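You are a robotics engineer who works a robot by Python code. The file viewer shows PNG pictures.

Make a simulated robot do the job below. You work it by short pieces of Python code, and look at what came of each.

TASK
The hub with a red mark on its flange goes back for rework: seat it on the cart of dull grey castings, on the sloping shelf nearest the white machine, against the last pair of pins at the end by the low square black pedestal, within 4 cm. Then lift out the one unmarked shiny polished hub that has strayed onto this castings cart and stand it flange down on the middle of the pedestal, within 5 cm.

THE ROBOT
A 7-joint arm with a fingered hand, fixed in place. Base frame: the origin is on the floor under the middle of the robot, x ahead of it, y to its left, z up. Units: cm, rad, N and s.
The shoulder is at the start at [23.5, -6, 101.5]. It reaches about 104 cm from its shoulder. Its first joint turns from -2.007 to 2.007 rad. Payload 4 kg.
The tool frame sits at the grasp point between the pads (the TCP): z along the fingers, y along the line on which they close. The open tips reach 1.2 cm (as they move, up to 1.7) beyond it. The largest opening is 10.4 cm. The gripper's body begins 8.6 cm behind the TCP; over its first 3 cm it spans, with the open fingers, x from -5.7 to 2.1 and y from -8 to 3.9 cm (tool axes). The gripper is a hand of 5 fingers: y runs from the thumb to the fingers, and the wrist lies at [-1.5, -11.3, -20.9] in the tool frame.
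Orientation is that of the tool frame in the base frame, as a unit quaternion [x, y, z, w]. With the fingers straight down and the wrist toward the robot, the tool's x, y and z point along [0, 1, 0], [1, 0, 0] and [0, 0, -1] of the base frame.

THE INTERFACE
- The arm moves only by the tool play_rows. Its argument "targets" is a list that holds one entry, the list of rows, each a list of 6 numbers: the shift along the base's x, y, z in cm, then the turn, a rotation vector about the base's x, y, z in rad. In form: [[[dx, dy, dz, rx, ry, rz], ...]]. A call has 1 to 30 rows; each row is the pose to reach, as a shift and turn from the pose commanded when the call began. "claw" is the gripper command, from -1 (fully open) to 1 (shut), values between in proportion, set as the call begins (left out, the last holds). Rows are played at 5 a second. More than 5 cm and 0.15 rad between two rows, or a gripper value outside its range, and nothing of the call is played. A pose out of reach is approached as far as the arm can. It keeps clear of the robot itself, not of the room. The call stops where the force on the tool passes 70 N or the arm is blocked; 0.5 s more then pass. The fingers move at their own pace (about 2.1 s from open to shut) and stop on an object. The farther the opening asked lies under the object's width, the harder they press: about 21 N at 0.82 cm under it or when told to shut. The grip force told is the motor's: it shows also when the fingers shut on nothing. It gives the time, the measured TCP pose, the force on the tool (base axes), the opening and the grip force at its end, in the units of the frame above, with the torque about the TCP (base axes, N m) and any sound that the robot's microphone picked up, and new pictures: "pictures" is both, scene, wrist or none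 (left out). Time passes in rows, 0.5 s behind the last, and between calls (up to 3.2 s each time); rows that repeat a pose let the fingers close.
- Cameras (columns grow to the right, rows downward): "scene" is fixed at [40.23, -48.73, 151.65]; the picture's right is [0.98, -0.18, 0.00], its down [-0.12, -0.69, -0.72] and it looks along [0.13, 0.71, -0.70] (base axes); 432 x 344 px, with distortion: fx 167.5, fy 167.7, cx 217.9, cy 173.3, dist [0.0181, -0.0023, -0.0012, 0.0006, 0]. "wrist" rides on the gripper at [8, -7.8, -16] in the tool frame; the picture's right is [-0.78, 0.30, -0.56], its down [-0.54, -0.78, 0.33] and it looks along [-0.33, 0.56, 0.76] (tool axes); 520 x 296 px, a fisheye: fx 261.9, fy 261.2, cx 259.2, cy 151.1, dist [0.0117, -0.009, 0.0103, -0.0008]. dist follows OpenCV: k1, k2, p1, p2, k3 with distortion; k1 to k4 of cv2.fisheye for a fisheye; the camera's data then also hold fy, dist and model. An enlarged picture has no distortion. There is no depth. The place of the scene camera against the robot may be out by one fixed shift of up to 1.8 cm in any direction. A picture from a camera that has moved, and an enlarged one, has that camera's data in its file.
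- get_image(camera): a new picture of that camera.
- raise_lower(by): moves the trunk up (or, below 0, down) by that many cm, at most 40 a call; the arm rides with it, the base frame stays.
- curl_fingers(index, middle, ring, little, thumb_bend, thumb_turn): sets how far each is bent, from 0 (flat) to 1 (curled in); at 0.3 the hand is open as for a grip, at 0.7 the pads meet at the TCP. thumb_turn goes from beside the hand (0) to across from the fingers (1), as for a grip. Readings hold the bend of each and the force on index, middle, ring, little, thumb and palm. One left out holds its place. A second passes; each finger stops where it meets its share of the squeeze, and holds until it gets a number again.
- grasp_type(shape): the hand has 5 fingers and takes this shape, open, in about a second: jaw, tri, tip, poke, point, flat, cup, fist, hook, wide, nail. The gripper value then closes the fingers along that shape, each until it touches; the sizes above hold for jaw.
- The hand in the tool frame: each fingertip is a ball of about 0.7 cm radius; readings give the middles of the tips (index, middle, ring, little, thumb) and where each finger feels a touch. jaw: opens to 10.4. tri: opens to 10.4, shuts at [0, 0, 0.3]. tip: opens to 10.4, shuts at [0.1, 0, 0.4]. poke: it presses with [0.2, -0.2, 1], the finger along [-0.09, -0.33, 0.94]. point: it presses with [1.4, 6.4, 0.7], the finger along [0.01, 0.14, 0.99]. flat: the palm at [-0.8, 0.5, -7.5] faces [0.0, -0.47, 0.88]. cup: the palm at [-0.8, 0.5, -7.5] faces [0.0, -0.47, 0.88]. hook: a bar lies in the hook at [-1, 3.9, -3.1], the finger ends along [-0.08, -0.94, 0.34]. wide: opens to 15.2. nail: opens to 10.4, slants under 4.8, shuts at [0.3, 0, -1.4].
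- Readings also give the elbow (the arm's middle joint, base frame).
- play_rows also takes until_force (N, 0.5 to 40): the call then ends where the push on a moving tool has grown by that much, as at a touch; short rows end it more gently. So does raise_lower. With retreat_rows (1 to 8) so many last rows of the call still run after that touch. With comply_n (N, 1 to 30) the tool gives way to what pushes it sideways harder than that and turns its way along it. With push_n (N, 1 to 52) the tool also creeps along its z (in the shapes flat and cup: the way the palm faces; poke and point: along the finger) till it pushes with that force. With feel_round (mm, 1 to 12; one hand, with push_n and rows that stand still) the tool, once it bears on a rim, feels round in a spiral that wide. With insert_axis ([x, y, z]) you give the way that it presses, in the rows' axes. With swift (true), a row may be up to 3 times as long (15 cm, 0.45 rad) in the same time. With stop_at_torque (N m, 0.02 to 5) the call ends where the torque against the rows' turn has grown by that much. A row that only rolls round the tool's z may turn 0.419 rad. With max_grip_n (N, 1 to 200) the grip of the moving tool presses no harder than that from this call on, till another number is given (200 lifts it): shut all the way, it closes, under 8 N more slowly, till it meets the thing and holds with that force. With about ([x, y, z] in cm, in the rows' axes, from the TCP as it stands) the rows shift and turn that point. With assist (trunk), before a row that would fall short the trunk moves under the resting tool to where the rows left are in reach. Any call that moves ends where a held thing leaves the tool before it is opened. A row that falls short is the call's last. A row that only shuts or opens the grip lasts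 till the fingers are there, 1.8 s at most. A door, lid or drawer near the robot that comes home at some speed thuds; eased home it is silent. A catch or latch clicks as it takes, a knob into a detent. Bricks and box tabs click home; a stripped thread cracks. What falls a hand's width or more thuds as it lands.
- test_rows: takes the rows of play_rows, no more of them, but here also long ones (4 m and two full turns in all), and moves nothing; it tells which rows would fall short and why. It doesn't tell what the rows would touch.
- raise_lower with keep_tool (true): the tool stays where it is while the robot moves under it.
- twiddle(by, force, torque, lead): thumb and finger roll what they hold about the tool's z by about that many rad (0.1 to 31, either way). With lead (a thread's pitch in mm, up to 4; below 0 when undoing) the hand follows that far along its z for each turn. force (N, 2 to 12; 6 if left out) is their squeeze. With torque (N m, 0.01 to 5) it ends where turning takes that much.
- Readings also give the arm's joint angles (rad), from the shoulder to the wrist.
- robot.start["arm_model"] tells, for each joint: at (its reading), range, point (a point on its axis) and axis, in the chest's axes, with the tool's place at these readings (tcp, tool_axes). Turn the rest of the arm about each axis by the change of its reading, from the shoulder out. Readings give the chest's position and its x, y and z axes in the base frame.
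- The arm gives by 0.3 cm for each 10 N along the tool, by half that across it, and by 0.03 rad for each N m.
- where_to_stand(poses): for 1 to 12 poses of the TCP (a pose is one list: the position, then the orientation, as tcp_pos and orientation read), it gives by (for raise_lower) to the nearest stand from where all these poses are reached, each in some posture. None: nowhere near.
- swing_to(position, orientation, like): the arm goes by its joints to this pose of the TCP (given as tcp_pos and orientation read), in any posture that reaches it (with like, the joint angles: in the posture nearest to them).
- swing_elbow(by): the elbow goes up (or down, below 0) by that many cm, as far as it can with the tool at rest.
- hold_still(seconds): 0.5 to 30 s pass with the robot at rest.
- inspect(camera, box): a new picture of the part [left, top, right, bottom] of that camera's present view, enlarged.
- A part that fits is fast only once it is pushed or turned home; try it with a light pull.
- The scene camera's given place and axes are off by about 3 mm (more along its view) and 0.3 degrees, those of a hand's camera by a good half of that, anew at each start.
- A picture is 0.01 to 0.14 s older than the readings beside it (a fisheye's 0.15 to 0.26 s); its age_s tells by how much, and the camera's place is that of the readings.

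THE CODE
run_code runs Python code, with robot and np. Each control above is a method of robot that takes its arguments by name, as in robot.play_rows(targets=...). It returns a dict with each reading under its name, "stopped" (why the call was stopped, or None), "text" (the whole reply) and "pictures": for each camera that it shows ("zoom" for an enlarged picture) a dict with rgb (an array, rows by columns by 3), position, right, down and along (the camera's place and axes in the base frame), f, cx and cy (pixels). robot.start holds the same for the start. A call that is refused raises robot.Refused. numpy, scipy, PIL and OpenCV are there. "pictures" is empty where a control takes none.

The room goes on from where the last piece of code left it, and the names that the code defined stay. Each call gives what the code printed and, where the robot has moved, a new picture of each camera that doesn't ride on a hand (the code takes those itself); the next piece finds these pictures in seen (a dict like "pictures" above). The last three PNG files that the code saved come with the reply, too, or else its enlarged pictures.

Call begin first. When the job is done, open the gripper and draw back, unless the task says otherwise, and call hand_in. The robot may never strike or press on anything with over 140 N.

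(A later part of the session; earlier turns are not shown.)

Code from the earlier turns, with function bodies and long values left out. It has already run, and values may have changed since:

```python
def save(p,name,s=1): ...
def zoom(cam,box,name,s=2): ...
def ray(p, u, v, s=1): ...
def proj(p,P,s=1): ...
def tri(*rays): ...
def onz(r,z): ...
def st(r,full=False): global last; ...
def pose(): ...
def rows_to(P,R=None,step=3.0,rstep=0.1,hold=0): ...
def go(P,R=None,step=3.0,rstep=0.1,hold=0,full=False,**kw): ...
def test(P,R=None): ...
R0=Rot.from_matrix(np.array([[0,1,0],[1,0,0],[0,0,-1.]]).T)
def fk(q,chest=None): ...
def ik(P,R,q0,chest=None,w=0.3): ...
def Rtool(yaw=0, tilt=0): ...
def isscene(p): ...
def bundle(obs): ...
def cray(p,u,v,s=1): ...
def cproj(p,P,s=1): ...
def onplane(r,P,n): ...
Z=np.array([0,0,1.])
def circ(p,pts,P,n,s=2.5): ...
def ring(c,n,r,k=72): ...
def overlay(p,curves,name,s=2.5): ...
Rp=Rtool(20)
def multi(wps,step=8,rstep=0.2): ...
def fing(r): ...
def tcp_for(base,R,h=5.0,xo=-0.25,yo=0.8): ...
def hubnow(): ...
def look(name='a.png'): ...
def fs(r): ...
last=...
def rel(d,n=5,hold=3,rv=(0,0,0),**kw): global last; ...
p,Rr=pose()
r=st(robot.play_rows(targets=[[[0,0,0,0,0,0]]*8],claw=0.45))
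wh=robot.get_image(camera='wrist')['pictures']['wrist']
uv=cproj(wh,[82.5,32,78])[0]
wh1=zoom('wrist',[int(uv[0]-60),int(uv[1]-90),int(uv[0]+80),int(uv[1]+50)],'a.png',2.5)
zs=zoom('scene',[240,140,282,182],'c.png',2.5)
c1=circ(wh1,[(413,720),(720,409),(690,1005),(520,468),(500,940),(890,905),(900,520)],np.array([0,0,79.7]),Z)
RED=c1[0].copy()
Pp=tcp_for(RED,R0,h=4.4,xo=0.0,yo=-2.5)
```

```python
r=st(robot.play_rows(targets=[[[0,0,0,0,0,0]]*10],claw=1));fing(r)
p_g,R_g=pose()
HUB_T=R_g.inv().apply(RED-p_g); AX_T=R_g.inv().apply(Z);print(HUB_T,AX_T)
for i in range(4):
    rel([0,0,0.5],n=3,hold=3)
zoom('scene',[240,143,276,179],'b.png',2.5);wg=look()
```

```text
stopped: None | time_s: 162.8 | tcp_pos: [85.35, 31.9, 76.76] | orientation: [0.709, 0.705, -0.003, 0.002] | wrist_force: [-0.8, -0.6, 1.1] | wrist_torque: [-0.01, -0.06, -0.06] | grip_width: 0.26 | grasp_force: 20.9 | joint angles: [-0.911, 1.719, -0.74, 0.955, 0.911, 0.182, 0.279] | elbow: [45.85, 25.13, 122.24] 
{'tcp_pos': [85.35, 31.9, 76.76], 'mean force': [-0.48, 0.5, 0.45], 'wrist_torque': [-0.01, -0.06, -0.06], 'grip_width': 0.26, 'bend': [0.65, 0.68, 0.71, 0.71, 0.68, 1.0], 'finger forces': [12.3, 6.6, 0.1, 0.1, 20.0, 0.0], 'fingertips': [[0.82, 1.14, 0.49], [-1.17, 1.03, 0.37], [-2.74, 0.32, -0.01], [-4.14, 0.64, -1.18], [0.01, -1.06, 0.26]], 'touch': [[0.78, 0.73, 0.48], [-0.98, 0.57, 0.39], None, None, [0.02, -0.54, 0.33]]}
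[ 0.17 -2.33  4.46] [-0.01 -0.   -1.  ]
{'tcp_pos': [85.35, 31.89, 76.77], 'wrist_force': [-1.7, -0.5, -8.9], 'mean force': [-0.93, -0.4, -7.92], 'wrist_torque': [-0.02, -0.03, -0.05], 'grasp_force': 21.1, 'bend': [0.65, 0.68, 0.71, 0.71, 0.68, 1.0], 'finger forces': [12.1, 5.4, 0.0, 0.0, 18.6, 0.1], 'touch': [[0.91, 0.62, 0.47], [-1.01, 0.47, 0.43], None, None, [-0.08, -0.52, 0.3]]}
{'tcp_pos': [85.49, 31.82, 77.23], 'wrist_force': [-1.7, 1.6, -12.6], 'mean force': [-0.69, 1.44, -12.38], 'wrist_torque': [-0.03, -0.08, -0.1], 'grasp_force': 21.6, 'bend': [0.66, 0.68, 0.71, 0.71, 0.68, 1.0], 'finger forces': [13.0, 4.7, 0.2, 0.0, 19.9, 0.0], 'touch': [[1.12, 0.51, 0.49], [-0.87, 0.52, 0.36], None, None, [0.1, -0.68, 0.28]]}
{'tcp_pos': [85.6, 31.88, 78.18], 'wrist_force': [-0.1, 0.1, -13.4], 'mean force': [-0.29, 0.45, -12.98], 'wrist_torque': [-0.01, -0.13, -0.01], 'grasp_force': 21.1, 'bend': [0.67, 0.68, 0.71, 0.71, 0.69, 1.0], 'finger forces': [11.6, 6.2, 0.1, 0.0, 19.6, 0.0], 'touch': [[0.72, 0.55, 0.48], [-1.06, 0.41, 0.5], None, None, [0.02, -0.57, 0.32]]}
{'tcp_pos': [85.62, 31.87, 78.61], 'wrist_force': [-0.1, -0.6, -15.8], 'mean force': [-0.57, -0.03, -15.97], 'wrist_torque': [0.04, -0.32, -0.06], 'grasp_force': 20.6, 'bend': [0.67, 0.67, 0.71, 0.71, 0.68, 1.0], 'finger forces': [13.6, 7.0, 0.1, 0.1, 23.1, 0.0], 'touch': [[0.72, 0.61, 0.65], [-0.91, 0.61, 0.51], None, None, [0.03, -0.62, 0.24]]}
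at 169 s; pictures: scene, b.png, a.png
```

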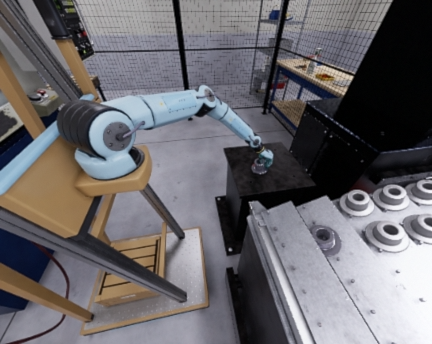

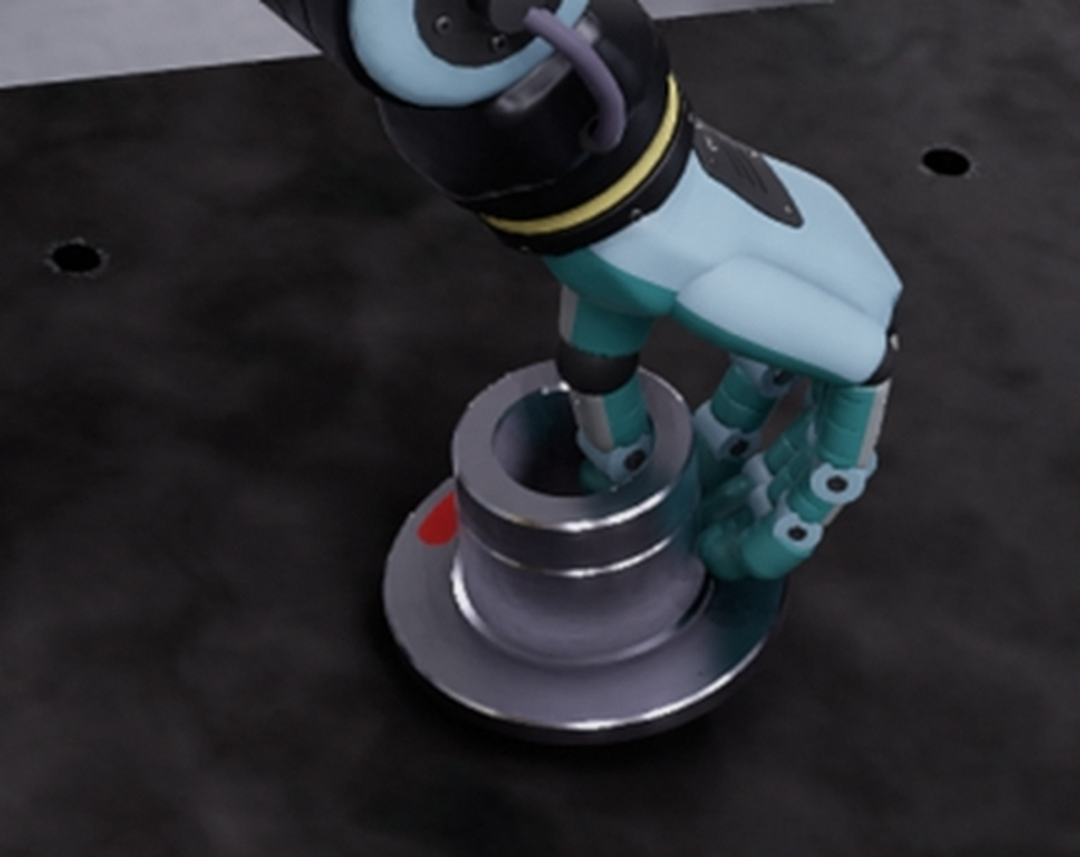

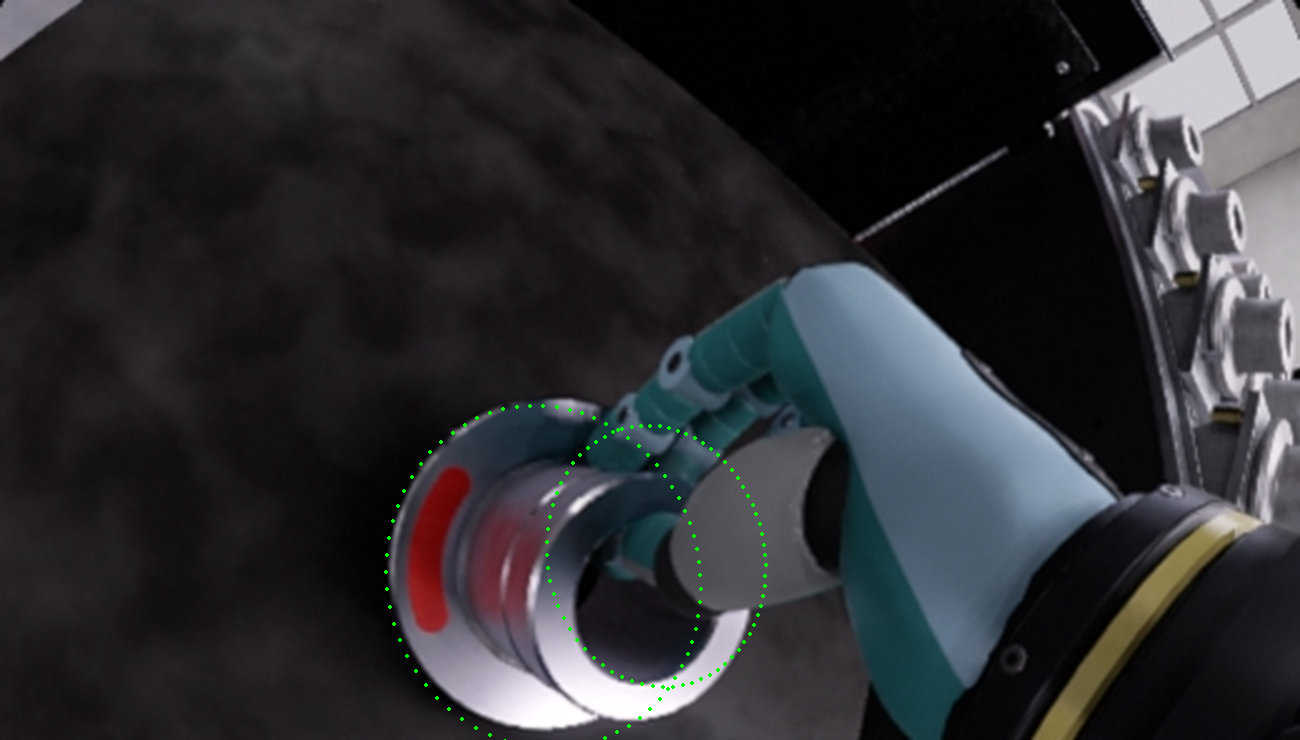

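```python
for i in range(4):
    rel([0,0,0.4],n=3,hold=3)
zoom('scene',[240,143,276,179],'b.png',2.5);wg=look()
```

```text
{'tcp_pos': [85.43, 31.87, 79.17], 'wrist_force': [0.5, -0.7, -12.6], 'mean force': [0.79, -0.36, -12.35], 'wrist_torque': [0.02, -0.1, 0.04], 'grasp_force': 21.2, 'bend': [0.66, 0.67, 0.71, 0.71, 0.68, 1.0], 'finger forces': [11.1, 5.6, 0.2, 0.0, 18.0, 0.1], 'touch': [[0.31, 0.65, 0.55], [-0.91, 0.66, 0.43], None, None, [-0.06, -0.46, 0.17]]}
{'tcp_pos': [85.39, 31.87, 79.42], 'wrist_force': [-0.9, 1.3, -14.8], 'mean force': [-0.69, -0.07, -14.92], 'wrist_torque': [0.02, -0.15, -0.03], 'grasp_force': 20.4, 'bend': [0.67, 0.67, 0.71, 0.71, 0.68, 1.0], 'finger forces': [11.9, 4.7, 0.0, 0.0, 20.6, 0.0], 'touch': [[0.5, 0.66, 0.51], [-0.86, 0.55, 0.5], None, None, [0.0, -0.58, 0.25]]}
{'tcp_pos': [85.39, 31.85, 79.74], 'wrist_force': [-0.6, -0.3, -16.1], 'mean force': [0.12, -0.35, -15.86], 'wrist_torque': [-0.03, -0.25, 0.0], 'grasp_force': 20.7, 'bend': [0.66, 0.67, 0.71, 0.71, 0.68, 1.0], 'finger forces': [12.3, 6.1, 0.0, 0.1, 21.1, 0.0], 'touch': [[0.18, 0.66, 0.67], [-0.78, 0.58, 0.58], None, None, [-0.01, -0.61, 0.21]]}
{'tcp_pos': [85.38, 31.8, 80.26], 'wrist_force': [0.6, 0.0, -13.8], 'mean force': [0.04, 0.04, -14.4], 'wrist_torque': [-0.01, -0.17, 0.0], 'grasp_force': 20.7, 'bend': [0.66, 0.67, 0.71, 0.71, 0.68, 1.0], 'finger forces': [11.8, 5.9, 0.0, 0.0, 20.5, 0.0], 'touch': [[0.21, 0.65, 0.45], [-0.82, 0.58, 0.58], None, None, [-0.03, -0.67, -0.01]]}
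at 174 s; pictures: scene, b.png, a.png
```

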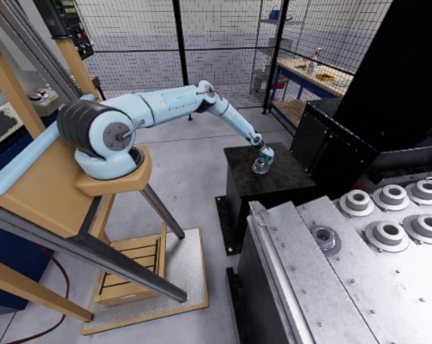

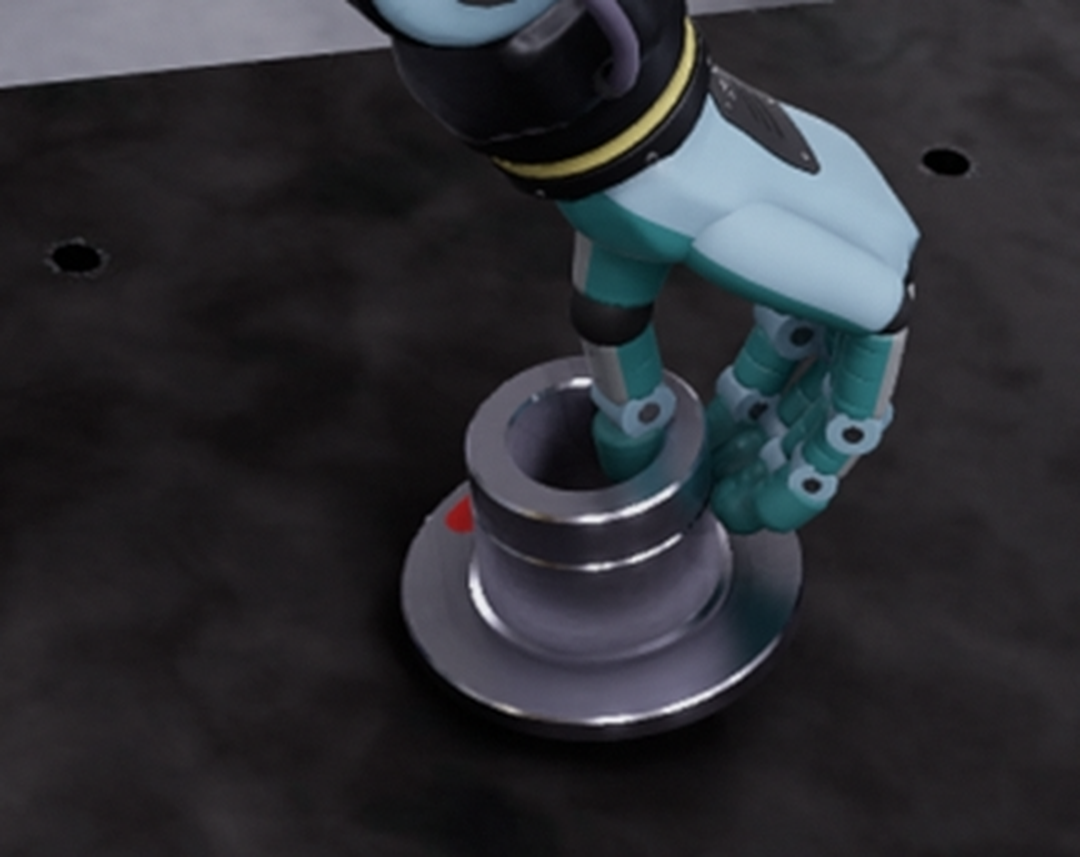

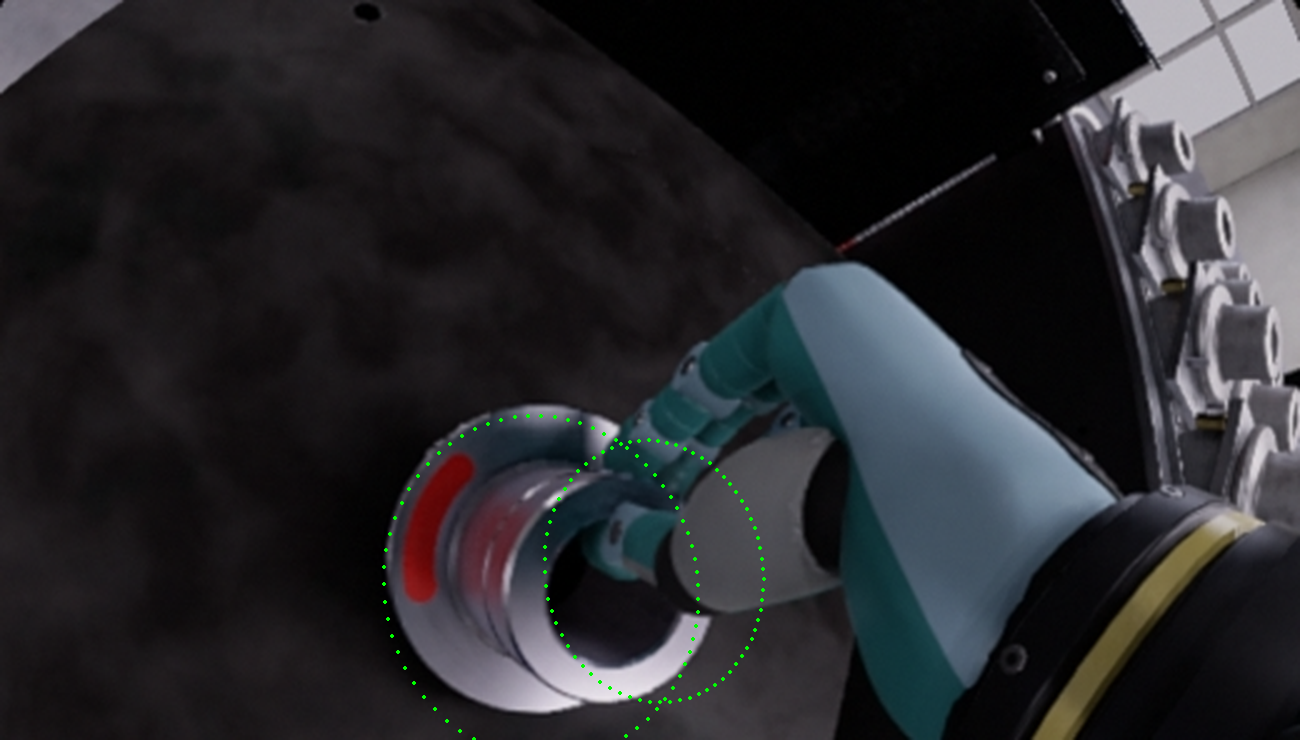

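```python
for i in range(4):
    rel([0,0,-0.45],n=3,hold=2)
zoom('scene',[240,143,276,179],'b.png',2.5);
```

```text
{'tcp_pos': [85.48, 31.84, 79.89], 'wrist_force': [1.6, 0.9, -11.0], 'mean force': [1.12, 1.31, -11.25], 'wrist_torque': [0.05, -0.11, -0.01], 'grasp_force': 21.1, 'bend': [0.68, 0.67, 0.71, 0.71, 0.69, 1.0], 'finger forces': [10.0, 6.4, 1.5, 0.1, 18.6, 0.1], 'touch': [[0.73, 0.44, 0.53], [-1.05, 0.61, 0.54], [-2.34, -0.08, 0.07], None, [-0.24, -0.63, 0.17]]}
{'tcp_pos': [85.64, 31.97, 79.58], 'wrist_force': [2.4, 0.2, -9.4], 'mean force': [2.07, 0.15, -9.83], 'wrist_torque': [0.0, 0.0, -0.04], 'grasp_force': 20.9, 'bend': [0.68, 0.67, 0.71, 0.71, 0.69, 1.0], 'finger forces': [10.2, 7.1, 1.9, 0.1, 18.2, 0.0], 'touch': [[0.76, 0.45, 0.52], [-1.13, 0.57, 0.52], [-2.35, -0.04, -0.05], None, [-0.24, -0.53, 0.22]]}
{'tcp_pos': [85.58, 31.8, 79.0], 'wrist_force': [2.3, -1.5, -9.4], 'mean force': [2.5, 0.03, -9.45], 'wrist_torque': [0.0, 0.01, 0.05], 'grasp_force': 20.8, 'bend': [0.67, 0.67, 0.71, 0.71, 0.69, 1.0], 'finger forces': [12.8, 7.7, 2.7, 0.0, 17.5, 0.0], 'touch': [[0.25, 0.54, 0.5], [-1.1, 0.65, 0.33], [-2.38, -0.01, 0.01], None, [-0.19, -0.44, 0.37]]}
{'tcp_pos': [85.53, 31.86, 78.72], 'wrist_force': [2.4, -0.6, -5.1], 'mean force': [2.15, -0.89, -5.95], 'wrist_torque': [0.03, -0.02, 0.04], 'grasp_force': 20.6, 'bend': [0.67, 0.67, 0.71, 0.71, 0.69, 1.0], 'finger forces': [13.0, 8.1, 2.6, 0.0, 17.8, 0.0], 'touch': [[0.38, 0.6, 0.45], [-1.12, 0.59, 0.41], [-2.35, -0.05, 0.05], None, [-0.27, -0.53, 0.29]]}
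at 180 s; pictures: scene, b.png
```

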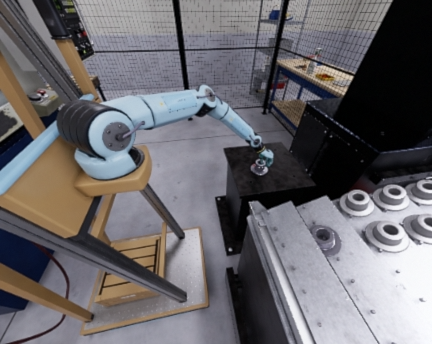

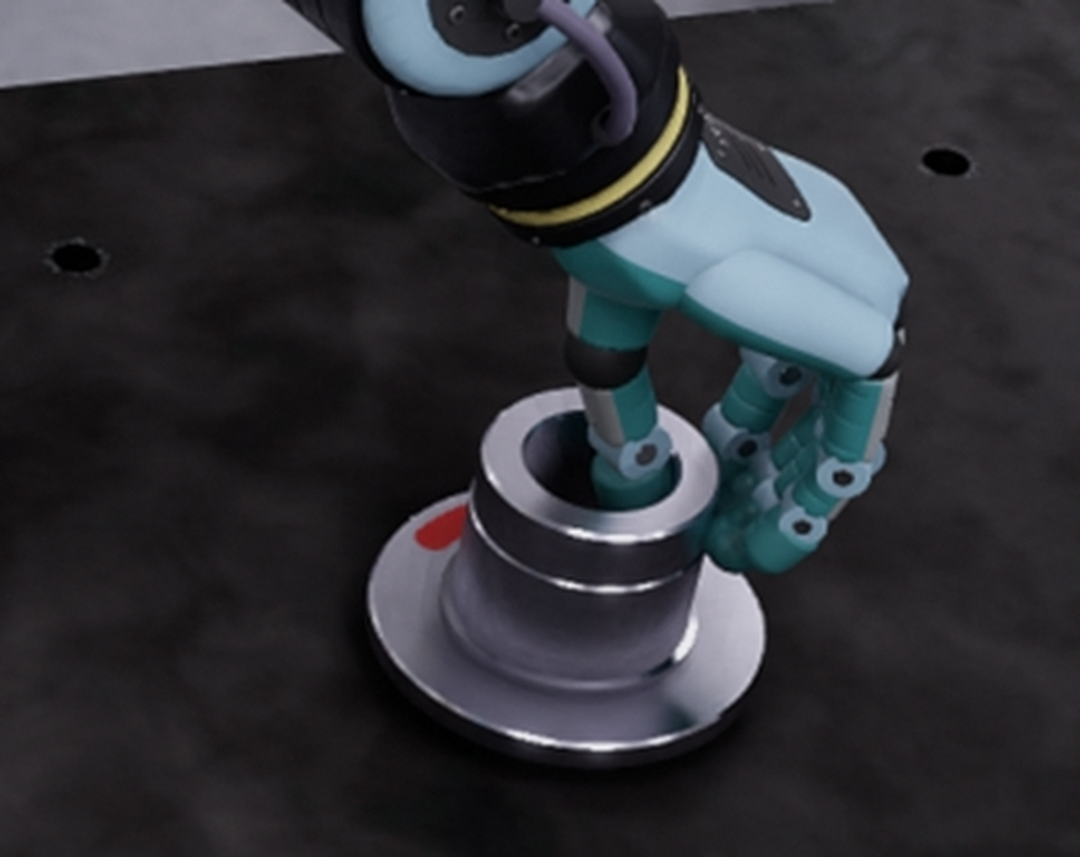

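```python
rel([0,0,-0.2],n=1,hold=1)
r=st(robot.play_rows(targets=[[[0,0,0,0,0,0]]*4],claw=0.55));fs(r)
go([85.6,31.8,76.5],R0,step=0.4,until_force=4);fs(last)
def curl(**kw):
    global last
    r=robot.curl_fingers(**kw); last=r; print(kw); fs(r); return r
curl(index=0.9,middle=0.9,ring=0.9,thumb_bend=0.9,thumb_turn=1)
r=robot.hold_still(seconds=1.5);fing(r)
for kw in (dict(middle=1),dict(ring=1),dict(index=1),dict(middle=1)):
    curl(**kw)
r=robot.hold_still(seconds=1.5);fing(r)
zoom('scene',[240,143,276,179],'b.png',2.5);
```

```text
{'tcp_pos': [85.55, 31.86, 78.7], 'wrist_force': [0.7, -1.3, -1.3], 'mean force': None, 'wrist_torque': [0.03, 0.03, 0.03], 'grasp_force': 21.0, 'bend': [0.67, 0.67, 0.71, 0.71, 0.69, 1.0], 'finger forces': [13.0, 7.8, 2.2, 0.0, 19.0, 0.0], 'touch': [[0.26, 0.69, 0.49], [-1.16, 0.62, 0.47], [-2.36, 0.02, 0.03], None, [-0.17, -0.47, 0.25]]}
stopped: None | time_s: 183.4 | tcp_pos: [85.43, 31.81, 79.03] | orientation: [0.706, 0.708, -0.004, 0.0] | wrist_force: [0.5, 0.0, -0.4] | wrist_torque: [-0.03, -0.03, 0.0] | grip_width: 2.34 | grasp_force: 0.0 | joint angles: [-0.902, 1.653, -0.688, 1.016, 0.883, 0.162, 0.232] | elbow: [45.97, 25.13, 124.77] 
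{'tcp_pos': [85.43, 31.81, 79.03], 'wrist_force': [0.5, 0.0, -0.4], 'mean force': [0.36, -0.11, -1.86], 'wrist_torque': [-0.03, -0.03, 0.0], 'grasp_force': 0.0, 'bend': [0.61, 0.61, 0.61, 0.6, 0.61, 1.0], 'finger forces': [0.0, 0.1, 0.1, 0.0, 0.1, 0.0], 'touch': None}
stopped: None | time_s: 185.4 | tcp_pos: [85.6, 31.93, 75.95] | orientation: [0.706, 0.708, 0.0, 0.0] | wrist_force: [0.6, 0.9, -0.4] | wrist_torque: [0.01, -0.04, 0.02] | grip_width: 2.34 | grasp_force: 0.0 | joint angles: [-0.899, 1.74, -0.738, 0.923, 0.894, 0.176, 0.298] | elbow: [45.77, 24.52, 121.2] 
{'tcp_pos': [85.6, 31.93, 75.95], 'wrist_force': [0.6, 0.9, -0.4], 'mean force': None, 'wrist_torque': [0.01, -0.04, 0.02], 'grasp_force': 0.0, 'bend': [0.61, 0.61, 0.61, 0.6, 0.61, 1.0], 'finger forces': [0.1, 0.0, 0.0, 0.1, 0.1, 0.0], 'touch': None}
{'index': 0.9, 'middle': 0.9, 'ring': 0.9, 'thumb_bend': 0.9, 'thumb_turn': 1}
{'tcp_pos': [85.47, 31.72, 75.65], 'wrist_force': [-1.7, -3.3, 0.4], 'mean force': [-1.74, -1.24, 0.04], 'wrist_torque': [0.07, 0.03, 0.21], 'grasp_force': 19.6, 'bend': [0.7, 0.7, 0.73, 0.6, 0.65, 1.0], 'finger forces': [8.1, 6.1, 5.3, 0.1, 19.8, 0.0], 'touch': [[0.65, 0.65, 0.14], [-0.87, 0.62, 0.17], [-2.41, -0.23, -0.59], None, [0.3, -0.56, 0.09]]}
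{'tcp_pos': [85.47, 31.72, 75.65], 'mean force': [-1.04, -2.24, 0.0], 'wrist_torque': [0.04, 0.04, 0.21], 'grip_width': 0.54, 'bend': [0.7, 0.7, 0.73, 0.6, 0.65, 1.0], 'finger forces': [8.1, 6.4, 5.5, 0.0, 19.7, 0.1], 'fingertips': [[0.65, 1.02, 0.15], [-1.01, 1.09, 0.12], [-3.01, 0.1, -0.78], [-4.44, 2.16, -1.24], [0.14, -0.99, 0.16]], 'touch': [[0.62, 0.55, 0.01], [-0.9, 0.57, 0.11], [-2.45, -0.19, -0.7], None, [0.27, -0.53, 0.14]]}
{'middle': 1}
{'tcp_pos': [85.48, 31.73, 75.64], 'wrist_force': [-1.6, -2.8, 0.1], 'mean force': [-1.18, -2.57, -0.05], 'wrist_torque': [0.05, 0.05, 0.23], 'grasp_force': 21.1, 'bend': [0.7, 0.7, 0.73, 0.6, 0.65, 1.0], 'finger forces': [8.3, 6.8, 5.8, 0.1, 20.3, 0.0], 'touch': [[0.65, 0.63, 0.18], [-0.91, 0.65, 0.13], [-2.55, -0.16, -0.61], None, [0.16, -0.5, 0.05]]}
{'ring': 1}
{'tcp_pos': [85.49, 31.73, 75.62], 'wrist_force': [-0.7, -3.3, 0.0], 'mean force': [-0.7, -3.27, 0.15], 'wrist_torque': [0.13, 0.0, 0.17], 'grasp_force': 24.9, 'bend': [0.7, 0.71, 0.74, 0.6, 0.65, 1.0], 'finger forces': [9.5, 6.3, 11.9, 0.1, 23.2, 0.0], 'touch': [[0.75, 0.52, 0.32], [-0.75, 0.4, 0.08], [-2.12, -0.39, -0.16], None, [0.25, -0.54, 0.11]]}
{'index': 1}
{'tcp_pos': [85.5, 31.72, 75.64], 'wrist_force': [-1.8, -2.3, 0.3], 'mean force': [-0.7, -2.39, -0.16], 'wrist_torque': [0.08, 0.0, 0.13], 'grasp_force': 27.2, 'bend': [0.7, 0.71, 0.74, 0.6, 0.65, 1.0], 'finger forces': [8.5, 8.5, 12.8, 0.0, 25.2, 0.0], 'touch': [[0.63, 0.6, 0.17], [-0.71, 0.44, 0.23], [-2.07, -0.36, -0.24], None, [0.17, -0.55, 0.07]]}
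{'middle': 1}
{'tcp_pos': [85.5, 31.72, 75.64], 'wrist_force': [-0.6, -2.3, 0.6], 'mean force': [-0.73, -2.38, 0.15], 'wrist_torque': [0.07, 0.02, 0.11], 'grasp_force': 28.6, 'bend': [0.7, 0.71, 0.74, 0.6, 0.65, 1.0], 'finger forces': [8.4, 8.9, 13.9, 0.0, 26.2, 0.0], 'touch': [[0.6, 0.59, 0.08], [-0.72, 0.55, 0.32], [-2.11, -0.4, -0.15], None, [0.16, -0.46, 0.12]]}
{'tcp_pos': [85.5, 31.72, 75.64], 'mean force': [-0.49, -2.45, -0.03], 'wrist_torque': [0.1, -0.02, 0.16], 'grip_width': 0.54, 'bend': [0.7, 0.71, 0.74, 0.6, 0.65, 1.0], 'finger forces': [8.5, 8.9, 14.0, 0.0, 26.1, 0.0], 'fingertips': [[0.7, 1.11, 0.12], [-0.99, 0.91, -0.01], [-2.4, -0.01, -0.79], [-4.31, 2.22, -1.19], [0.26, -0.93, 0.11]], 'touch': [[0.59, 0.54, 0.07], [-0.68, 0.45, 0.33], [-2.16, -0.39, -0.17], None, [0.2, -0.48, 0.11]]}
at 193 s; pictures: scene, b.png
```

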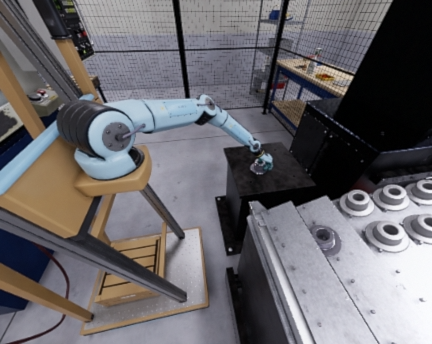

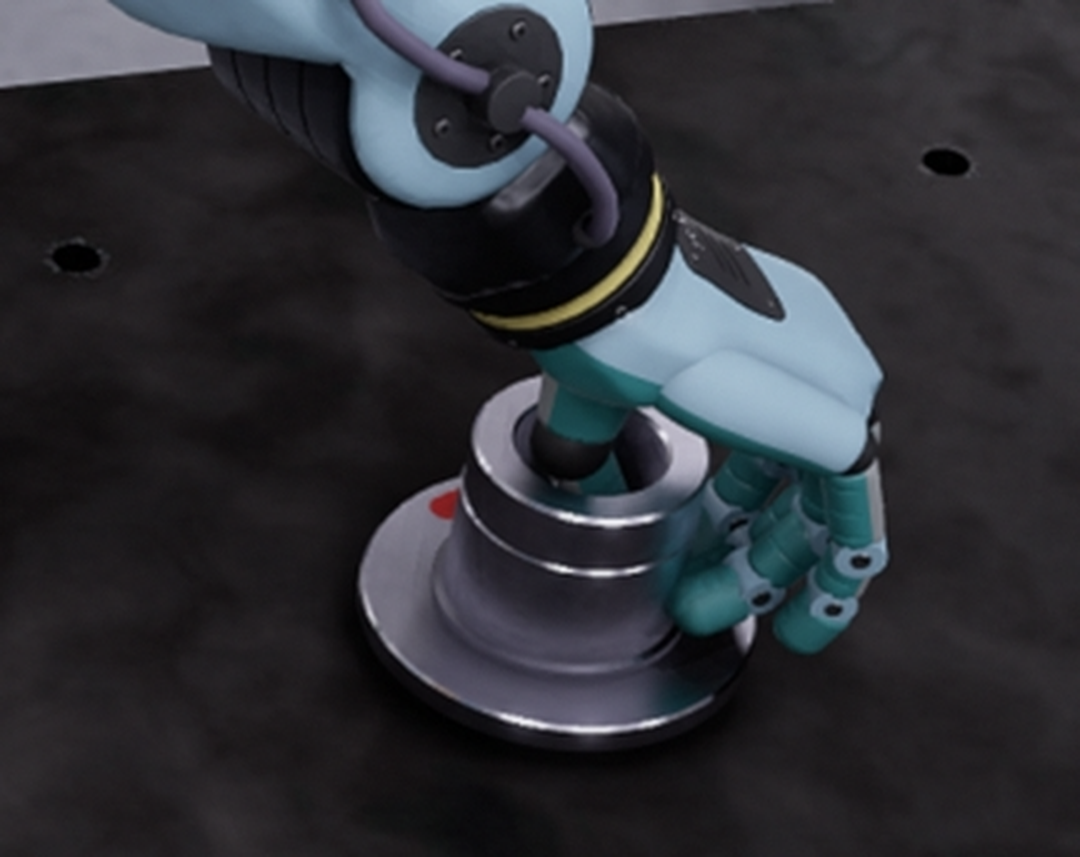

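```python
for kw in (dict(index=1),dict(middle=1),dict(index=1),dict(thumb_bend=1)):
    curl(**kw)
r=robot.hold_still(seconds=1.5);fing(r)
```

```text
{'index': 1}
{'tcp_pos': [85.51, 31.72, 75.64], 'wrist_force': [-1.3, -2.6, -0.1], 'mean force': [-0.65, -2.49, 0.18], 'wrist_torque': [0.09, 0.01, 0.14], 'grasp_force': 28.9, 'bend': [0.7, 0.71, 0.74, 0.6, 0.65, 1.0], 'finger forces': [8.4, 8.8, 14.0, 0.0, 26.3, 0.0], 'touch': [[0.54, 0.57, 0.06], [-0.7, 0.48, 0.26], [-2.1, -0.3, -0.19], None, [0.27, -0.49, 0.08]]}
{'middle': 1}
{'tcp_pos': [85.51, 31.72, 75.64], 'wrist_force': [-0.2, -1.6, 0.1], 'mean force': [-0.34, -2.82, -0.04], 'wrist_torque': [0.05, 0.02, 0.15], 'grasp_force': 28.6, 'bend': [0.7, 0.71, 0.74, 0.6, 0.65, 1.0], 'finger forces': [8.2, 8.9, 14.0, 0.0, 26.4, 0.0], 'touch': [[0.52, 0.66, 0.09], [-0.62, 0.45, 0.27], [-2.06, -0.33, -0.2], None, [0.19, -0.53, 0.09]]}
{'index': 1}
{'tcp_pos': [85.51, 31.72, 75.64], 'wrist_force': [-0.7, -3.3, 0.1], 'mean force': [-0.57, -2.76, -0.18], 'wrist_torque': [0.08, -0.01, 0.18], 'grasp_force': 28.3, 'bend': [0.7, 0.71, 0.74, 0.6, 0.65, 1.0], 'finger forces': [8.2, 8.9, 14.1, 0.0, 26.6, 0.1], 'touch': [[0.59, 0.61, 0.04], [-0.73, 0.5, 0.32], [-2.02, -0.42, -0.21], None, [0.09, -0.56, 0.12]]}
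{'thumb_bend': 1}
{'tcp_pos': [85.83, 31.87, 75.76], 'wrist_force': [2.6, -2.5, 0.3], 'mean force': [2.17, -2.97, -0.04], 'wrist_torque': [0.12, 0.11, 0.1], 'grasp_force': 17.7, 'bend': [0.71, 0.71, 0.75, 0.6, 0.7, 1.0], 'finger forces': [6.0, 5.6, 9.0, 0.0, 15.0, 0.0], 'touch': [[0.67, 0.42, 0.0], [-0.66, 0.25, 0.08], [-2.07, -0.74, -0.39], None, [0.11, -0.8, 0.44]]}
{'tcp_pos': [85.82, 31.92, 75.78], 'mean force': [3.25, -2.24, -0.07], 'wrist_torque': [0.16, 0.13, 0.07], 'grip_width': 0.7, 'bend': [0.71, 0.72, 0.75, 0.6, 0.7, 1.0], 'finger forces': [6.1, 5.8, 8.5, 0.0, 15.3, 0.0], 'fingertips': [[0.58, 0.9, 0.07], [-1.11, 0.62, -0.21], [-2.52, -0.43, -0.9], [-4.31, 2.22, -1.19], [0.18, -1.42, 0.53]], 'touch': [[0.55, 0.43, 0.06], [-0.73, 0.22, -0.02], [-2.11, -0.7, -0.62], None, [-0.01, -0.84, 0.51]]}
at 199 s; pictures: scene
```

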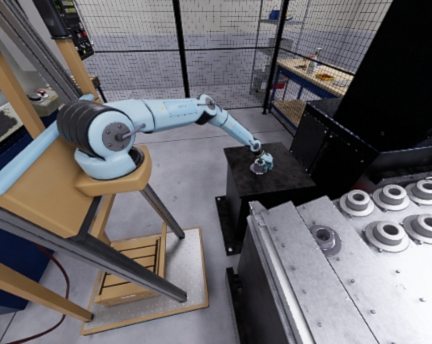

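```python
for kw in (dict(index=1),dict(middle=1),dict(ring=1),dict(index=1),dict(middle=1),dict(ring=1)):
    curl(**kw)
r=robot.hold_still(seconds=1.5);fing(r)
zoom('scene',[240,143,276,179],'b.png',2.5);
```

```text
{'index': 1}
{'tcp_pos': [85.81, 31.94, 75.81], 'wrist_force': [3.0, -2.8, -0.1], 'mean force': [4.11, -1.87, -0.09], 'wrist_torque': [0.13, 0.1, 0.05], 'grasp_force': 16.8, 'bend': [0.71, 0.72, 0.76, 0.6, 0.7, 1.0], 'finger forces': [6.0, 7.8, 5.7, 0.1, 13.6, 0.0], 'touch': [[0.62, 0.23, -0.01], [-0.56, 0.26, 0.17], [-2.14, -0.78, -0.61], None, [-0.01, -0.89, 0.61]]}
{'middle': 1}
{'tcp_pos': [85.79, 31.98, 75.83], 'wrist_force': [3.7, -2.5, -0.2], 'mean force': [4.18, -2.03, 0.09], 'wrist_torque': [0.04, 0.01, 0.09], 'grasp_force': 15.0, 'bend': [0.72, 0.72, 0.77, 0.6, 0.32, 1.0], 'finger forces': [5.4, 7.7, 4.7, 0.1, 12.4, 0.1], 'touch': [[0.63, 0.24, -0.1], [-0.4, 0.15, 0.22], [-2.09, -1.1, -0.81], None, [0.07, -1.06, 0.6]]}
{'ring': 1}
{'tcp_pos': [85.77, 31.86, 75.79], 'wrist_force': [3.5, -3.1, 0.1], 'mean force': [3.57, -1.97, 0.17], 'wrist_torque': [0.16, 0.06, 0.1], 'grasp_force': 20.4, 'bend': [0.73, 0.73, 0.78, 0.6, 0.7, 1.0], 'finger forces': [6.1, 5.4, 14.3, 0.0, 15.8, 0.1], 'touch': [[0.46, 0.09, -0.13], [-0.31, -0.1, 0.06], [-2.12, -1.4, -0.92], None, [-0.19, -1.29, 0.58]]}
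{'index': 1}
{'tcp_pos': [85.77, 31.85, 75.8], 'wrist_force': [3.4, -2.6, 0.2], 'mean force': [3.4, -2.51, 0.27], 'wrist_torque': [0.11, 0.03, 0.1], 'grasp_force': 19.6, 'bend': [0.73, 0.74, 0.78, 0.6, 0.32, 1.0], 'finger forces': [7.1, 4.7, 11.8, 0.0, 15.6, 0.1], 'touch': [[0.69, -0.08, -0.18], [-0.82, -0.32, -0.25], [-2.08, -1.54, -1.03], None, [-0.02, -1.39, 0.71]]}
{'middle': 1}
{'tcp_pos': [85.78, 31.84, 75.79], 'wrist_force': [3.4, -1.5, 0.2], 'mean force': [4.16, -2.24, -0.11], 'wrist_torque': [0.04, -0.12, 0.1], 'grasp_force': 21.5, 'bend': [0.73, 0.74, 0.79, 0.6, 0.32, 1.0], 'finger forces': [6.5, 10.0, 8.1, 0.0, 18.1, 0.1], 'touch': [[0.65, -0.15, -0.21], [-0.69, -0.4, 0.03], [-2.15, -1.6, -0.93], None, [-0.01, -1.52, -1.67]]}
{'ring': 1}
{'tcp_pos': [85.75, 31.84, 75.74], 'wrist_force': [3.5, -2.8, -0.1], 'mean force': [2.86, -2.42, 0.18], 'wrist_torque': [0.17, 0.06, 0.12], 'grasp_force': 22.0, 'bend': [0.73, 0.75, 0.79, 0.6, 0.32, 1.0], 'finger forces': [5.7, 6.8, 13.7, 0.1, 17.0, 0.0], 'touch': [[0.57, -0.25, -0.27], [-0.62, -0.51, -0.14], [-2.15, -1.77, -1.22], None, [-0.14, -1.67, 0.58]]}
{'tcp_pos': [85.75, 31.83, 75.74], 'mean force': [2.79, -3.16, 0.09], 'wrist_torque': [0.16, 0.04, 0.16], 'grip_width': 1.01, 'bend': [0.73, 0.75, 0.79, 0.6, 0.32, 1.0], 'finger forces': [5.7, 6.3, 15.2, 0.0, 17.3, 0.0], 'fingertips': [[0.59, 0.16, -0.3], [-0.93, 0.03, -0.58], [-2.53, -1.2, -1.67], [-4.31, 2.22, -1.19], [0.18, -2.08, 0.67]], 'touch': [[0.72, -0.25, -0.37], [-0.56, -0.47, -0.09], [-1.99, -1.7, -1.21], None, [-0.11, -1.64, 0.61]]}
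at 206 s; pictures: scene, b.png
```

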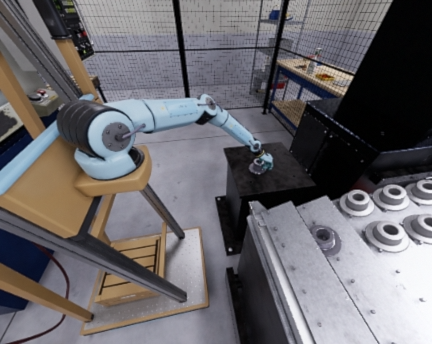

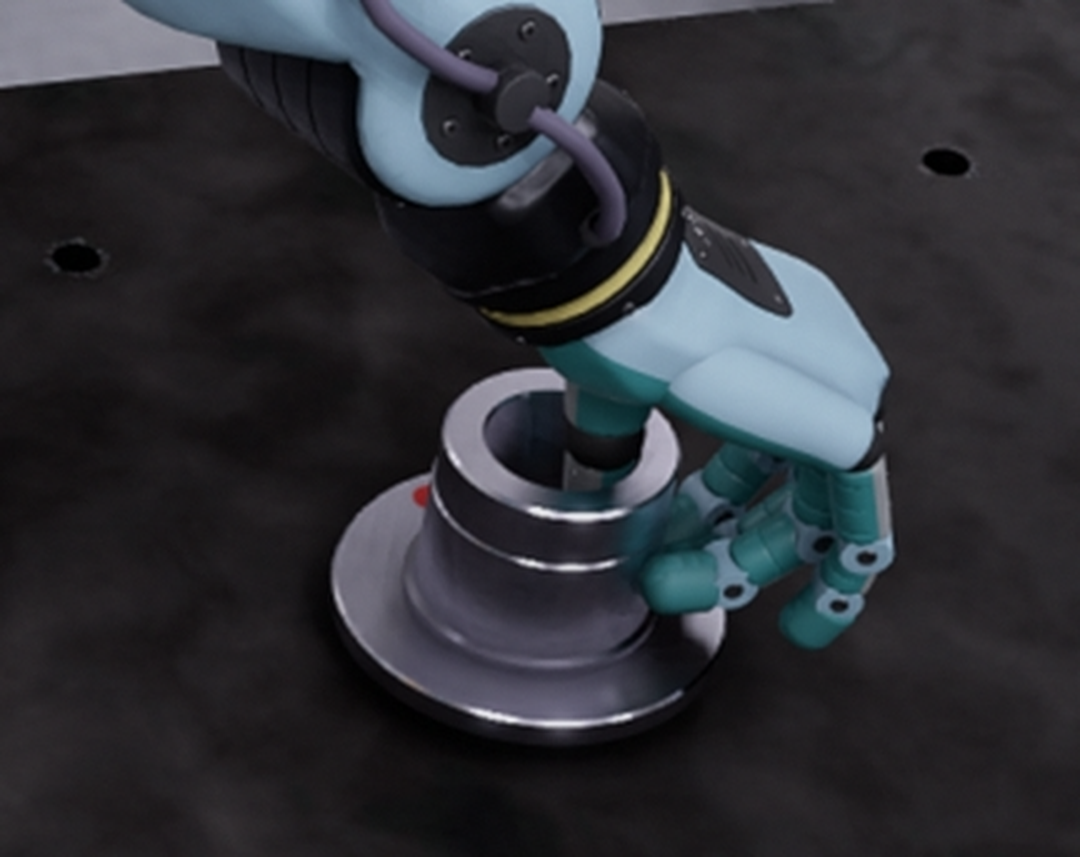

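```python
r=st(robot.play_rows(targets=[[[0,0,0,0,0,0]]*6],claw=0.45));fing(r)
p,Rr=pose()
go(p+np.array([-0.9,0,1.0]),R0,step=0.4,until_force=4);fs(last)
wh=robot.get_image(camera='wrist')['pictures']['wrist']
wh1=zoom('wrist',[150,140,306,296],'a.png',2.5)
zs=zoom('scene',[244,153,272,181],'b.png',2.5);
```

```text
stopped: None | time_s: 208.7 | tcp_pos: [85.63, 31.94, 75.85] | orientation: [0.708, 0.707, 0.002, 0.003] | wrist_force: [-0.8, 1.0, 0.2] | wrist_torque: [-0.02, 0.02, 0.03] | grip_width: 3.01 | grasp_force: 0.1 | joint angles: [-0.902, 1.742, -0.744, 0.925, 0.895, 0.175, 0.307] | elbow: [45.48, 24.79, 121.12] 
{'tcp_pos': [85.63, 31.94, 75.85], 'mean force': [0.64, -0.71, -0.49], 'wrist_torque': [-0.02, 0.02, 0.03], 'grip_width': 3.01, 'bend': [0.59, 0.59, 0.59, 0.59, 0.58, 1.0], 'finger forces': [0.1, 0.1, 0.0, 0.0, 0.2, 0.0], 'fingertips': [[0.55, 2.2, 0.45], [-1.11, 2.2, 0.47], [-2.76, 2.25, -0.05], [-4.33, 2.42, -1.18], [-0.05, -2.28, 0.29]], 'touch': None}
stopped: None | time_s: 210.0 | tcp_pos: [84.67, 31.86, 76.77] | orientation: [0.708, 0.707, 0.0, -0.003] | wrist_force: [-0.2, 0.0, -0.2] | wrist_torque: [-0.01, -0.03, -0.03] | grip_width: 2.97 | grasp_force: 0.1 | joint angles: [-0.906, 1.689, -0.684, 0.997, 0.885, 0.14, 0.258] | elbow: [45.62, 25.33, 123.28] 
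{'tcp_pos': [84.67, 31.86, 76.77], 'wrist_force': [-0.2, 0.0, -0.2], 'mean force': None, 'wrist_torque': [-0.01, -0.03, -0.03], 'grasp_force': 0.1, 'bend': [0.59, 0.59, 0.59, 0.59, 0.58, 1.0], 'finger forces': [0.1, 0.1, 0.1, 0.1, 0.0, 0.0], 'touch': None}
at 210 s; pictures: scene, a.png, b.png
```

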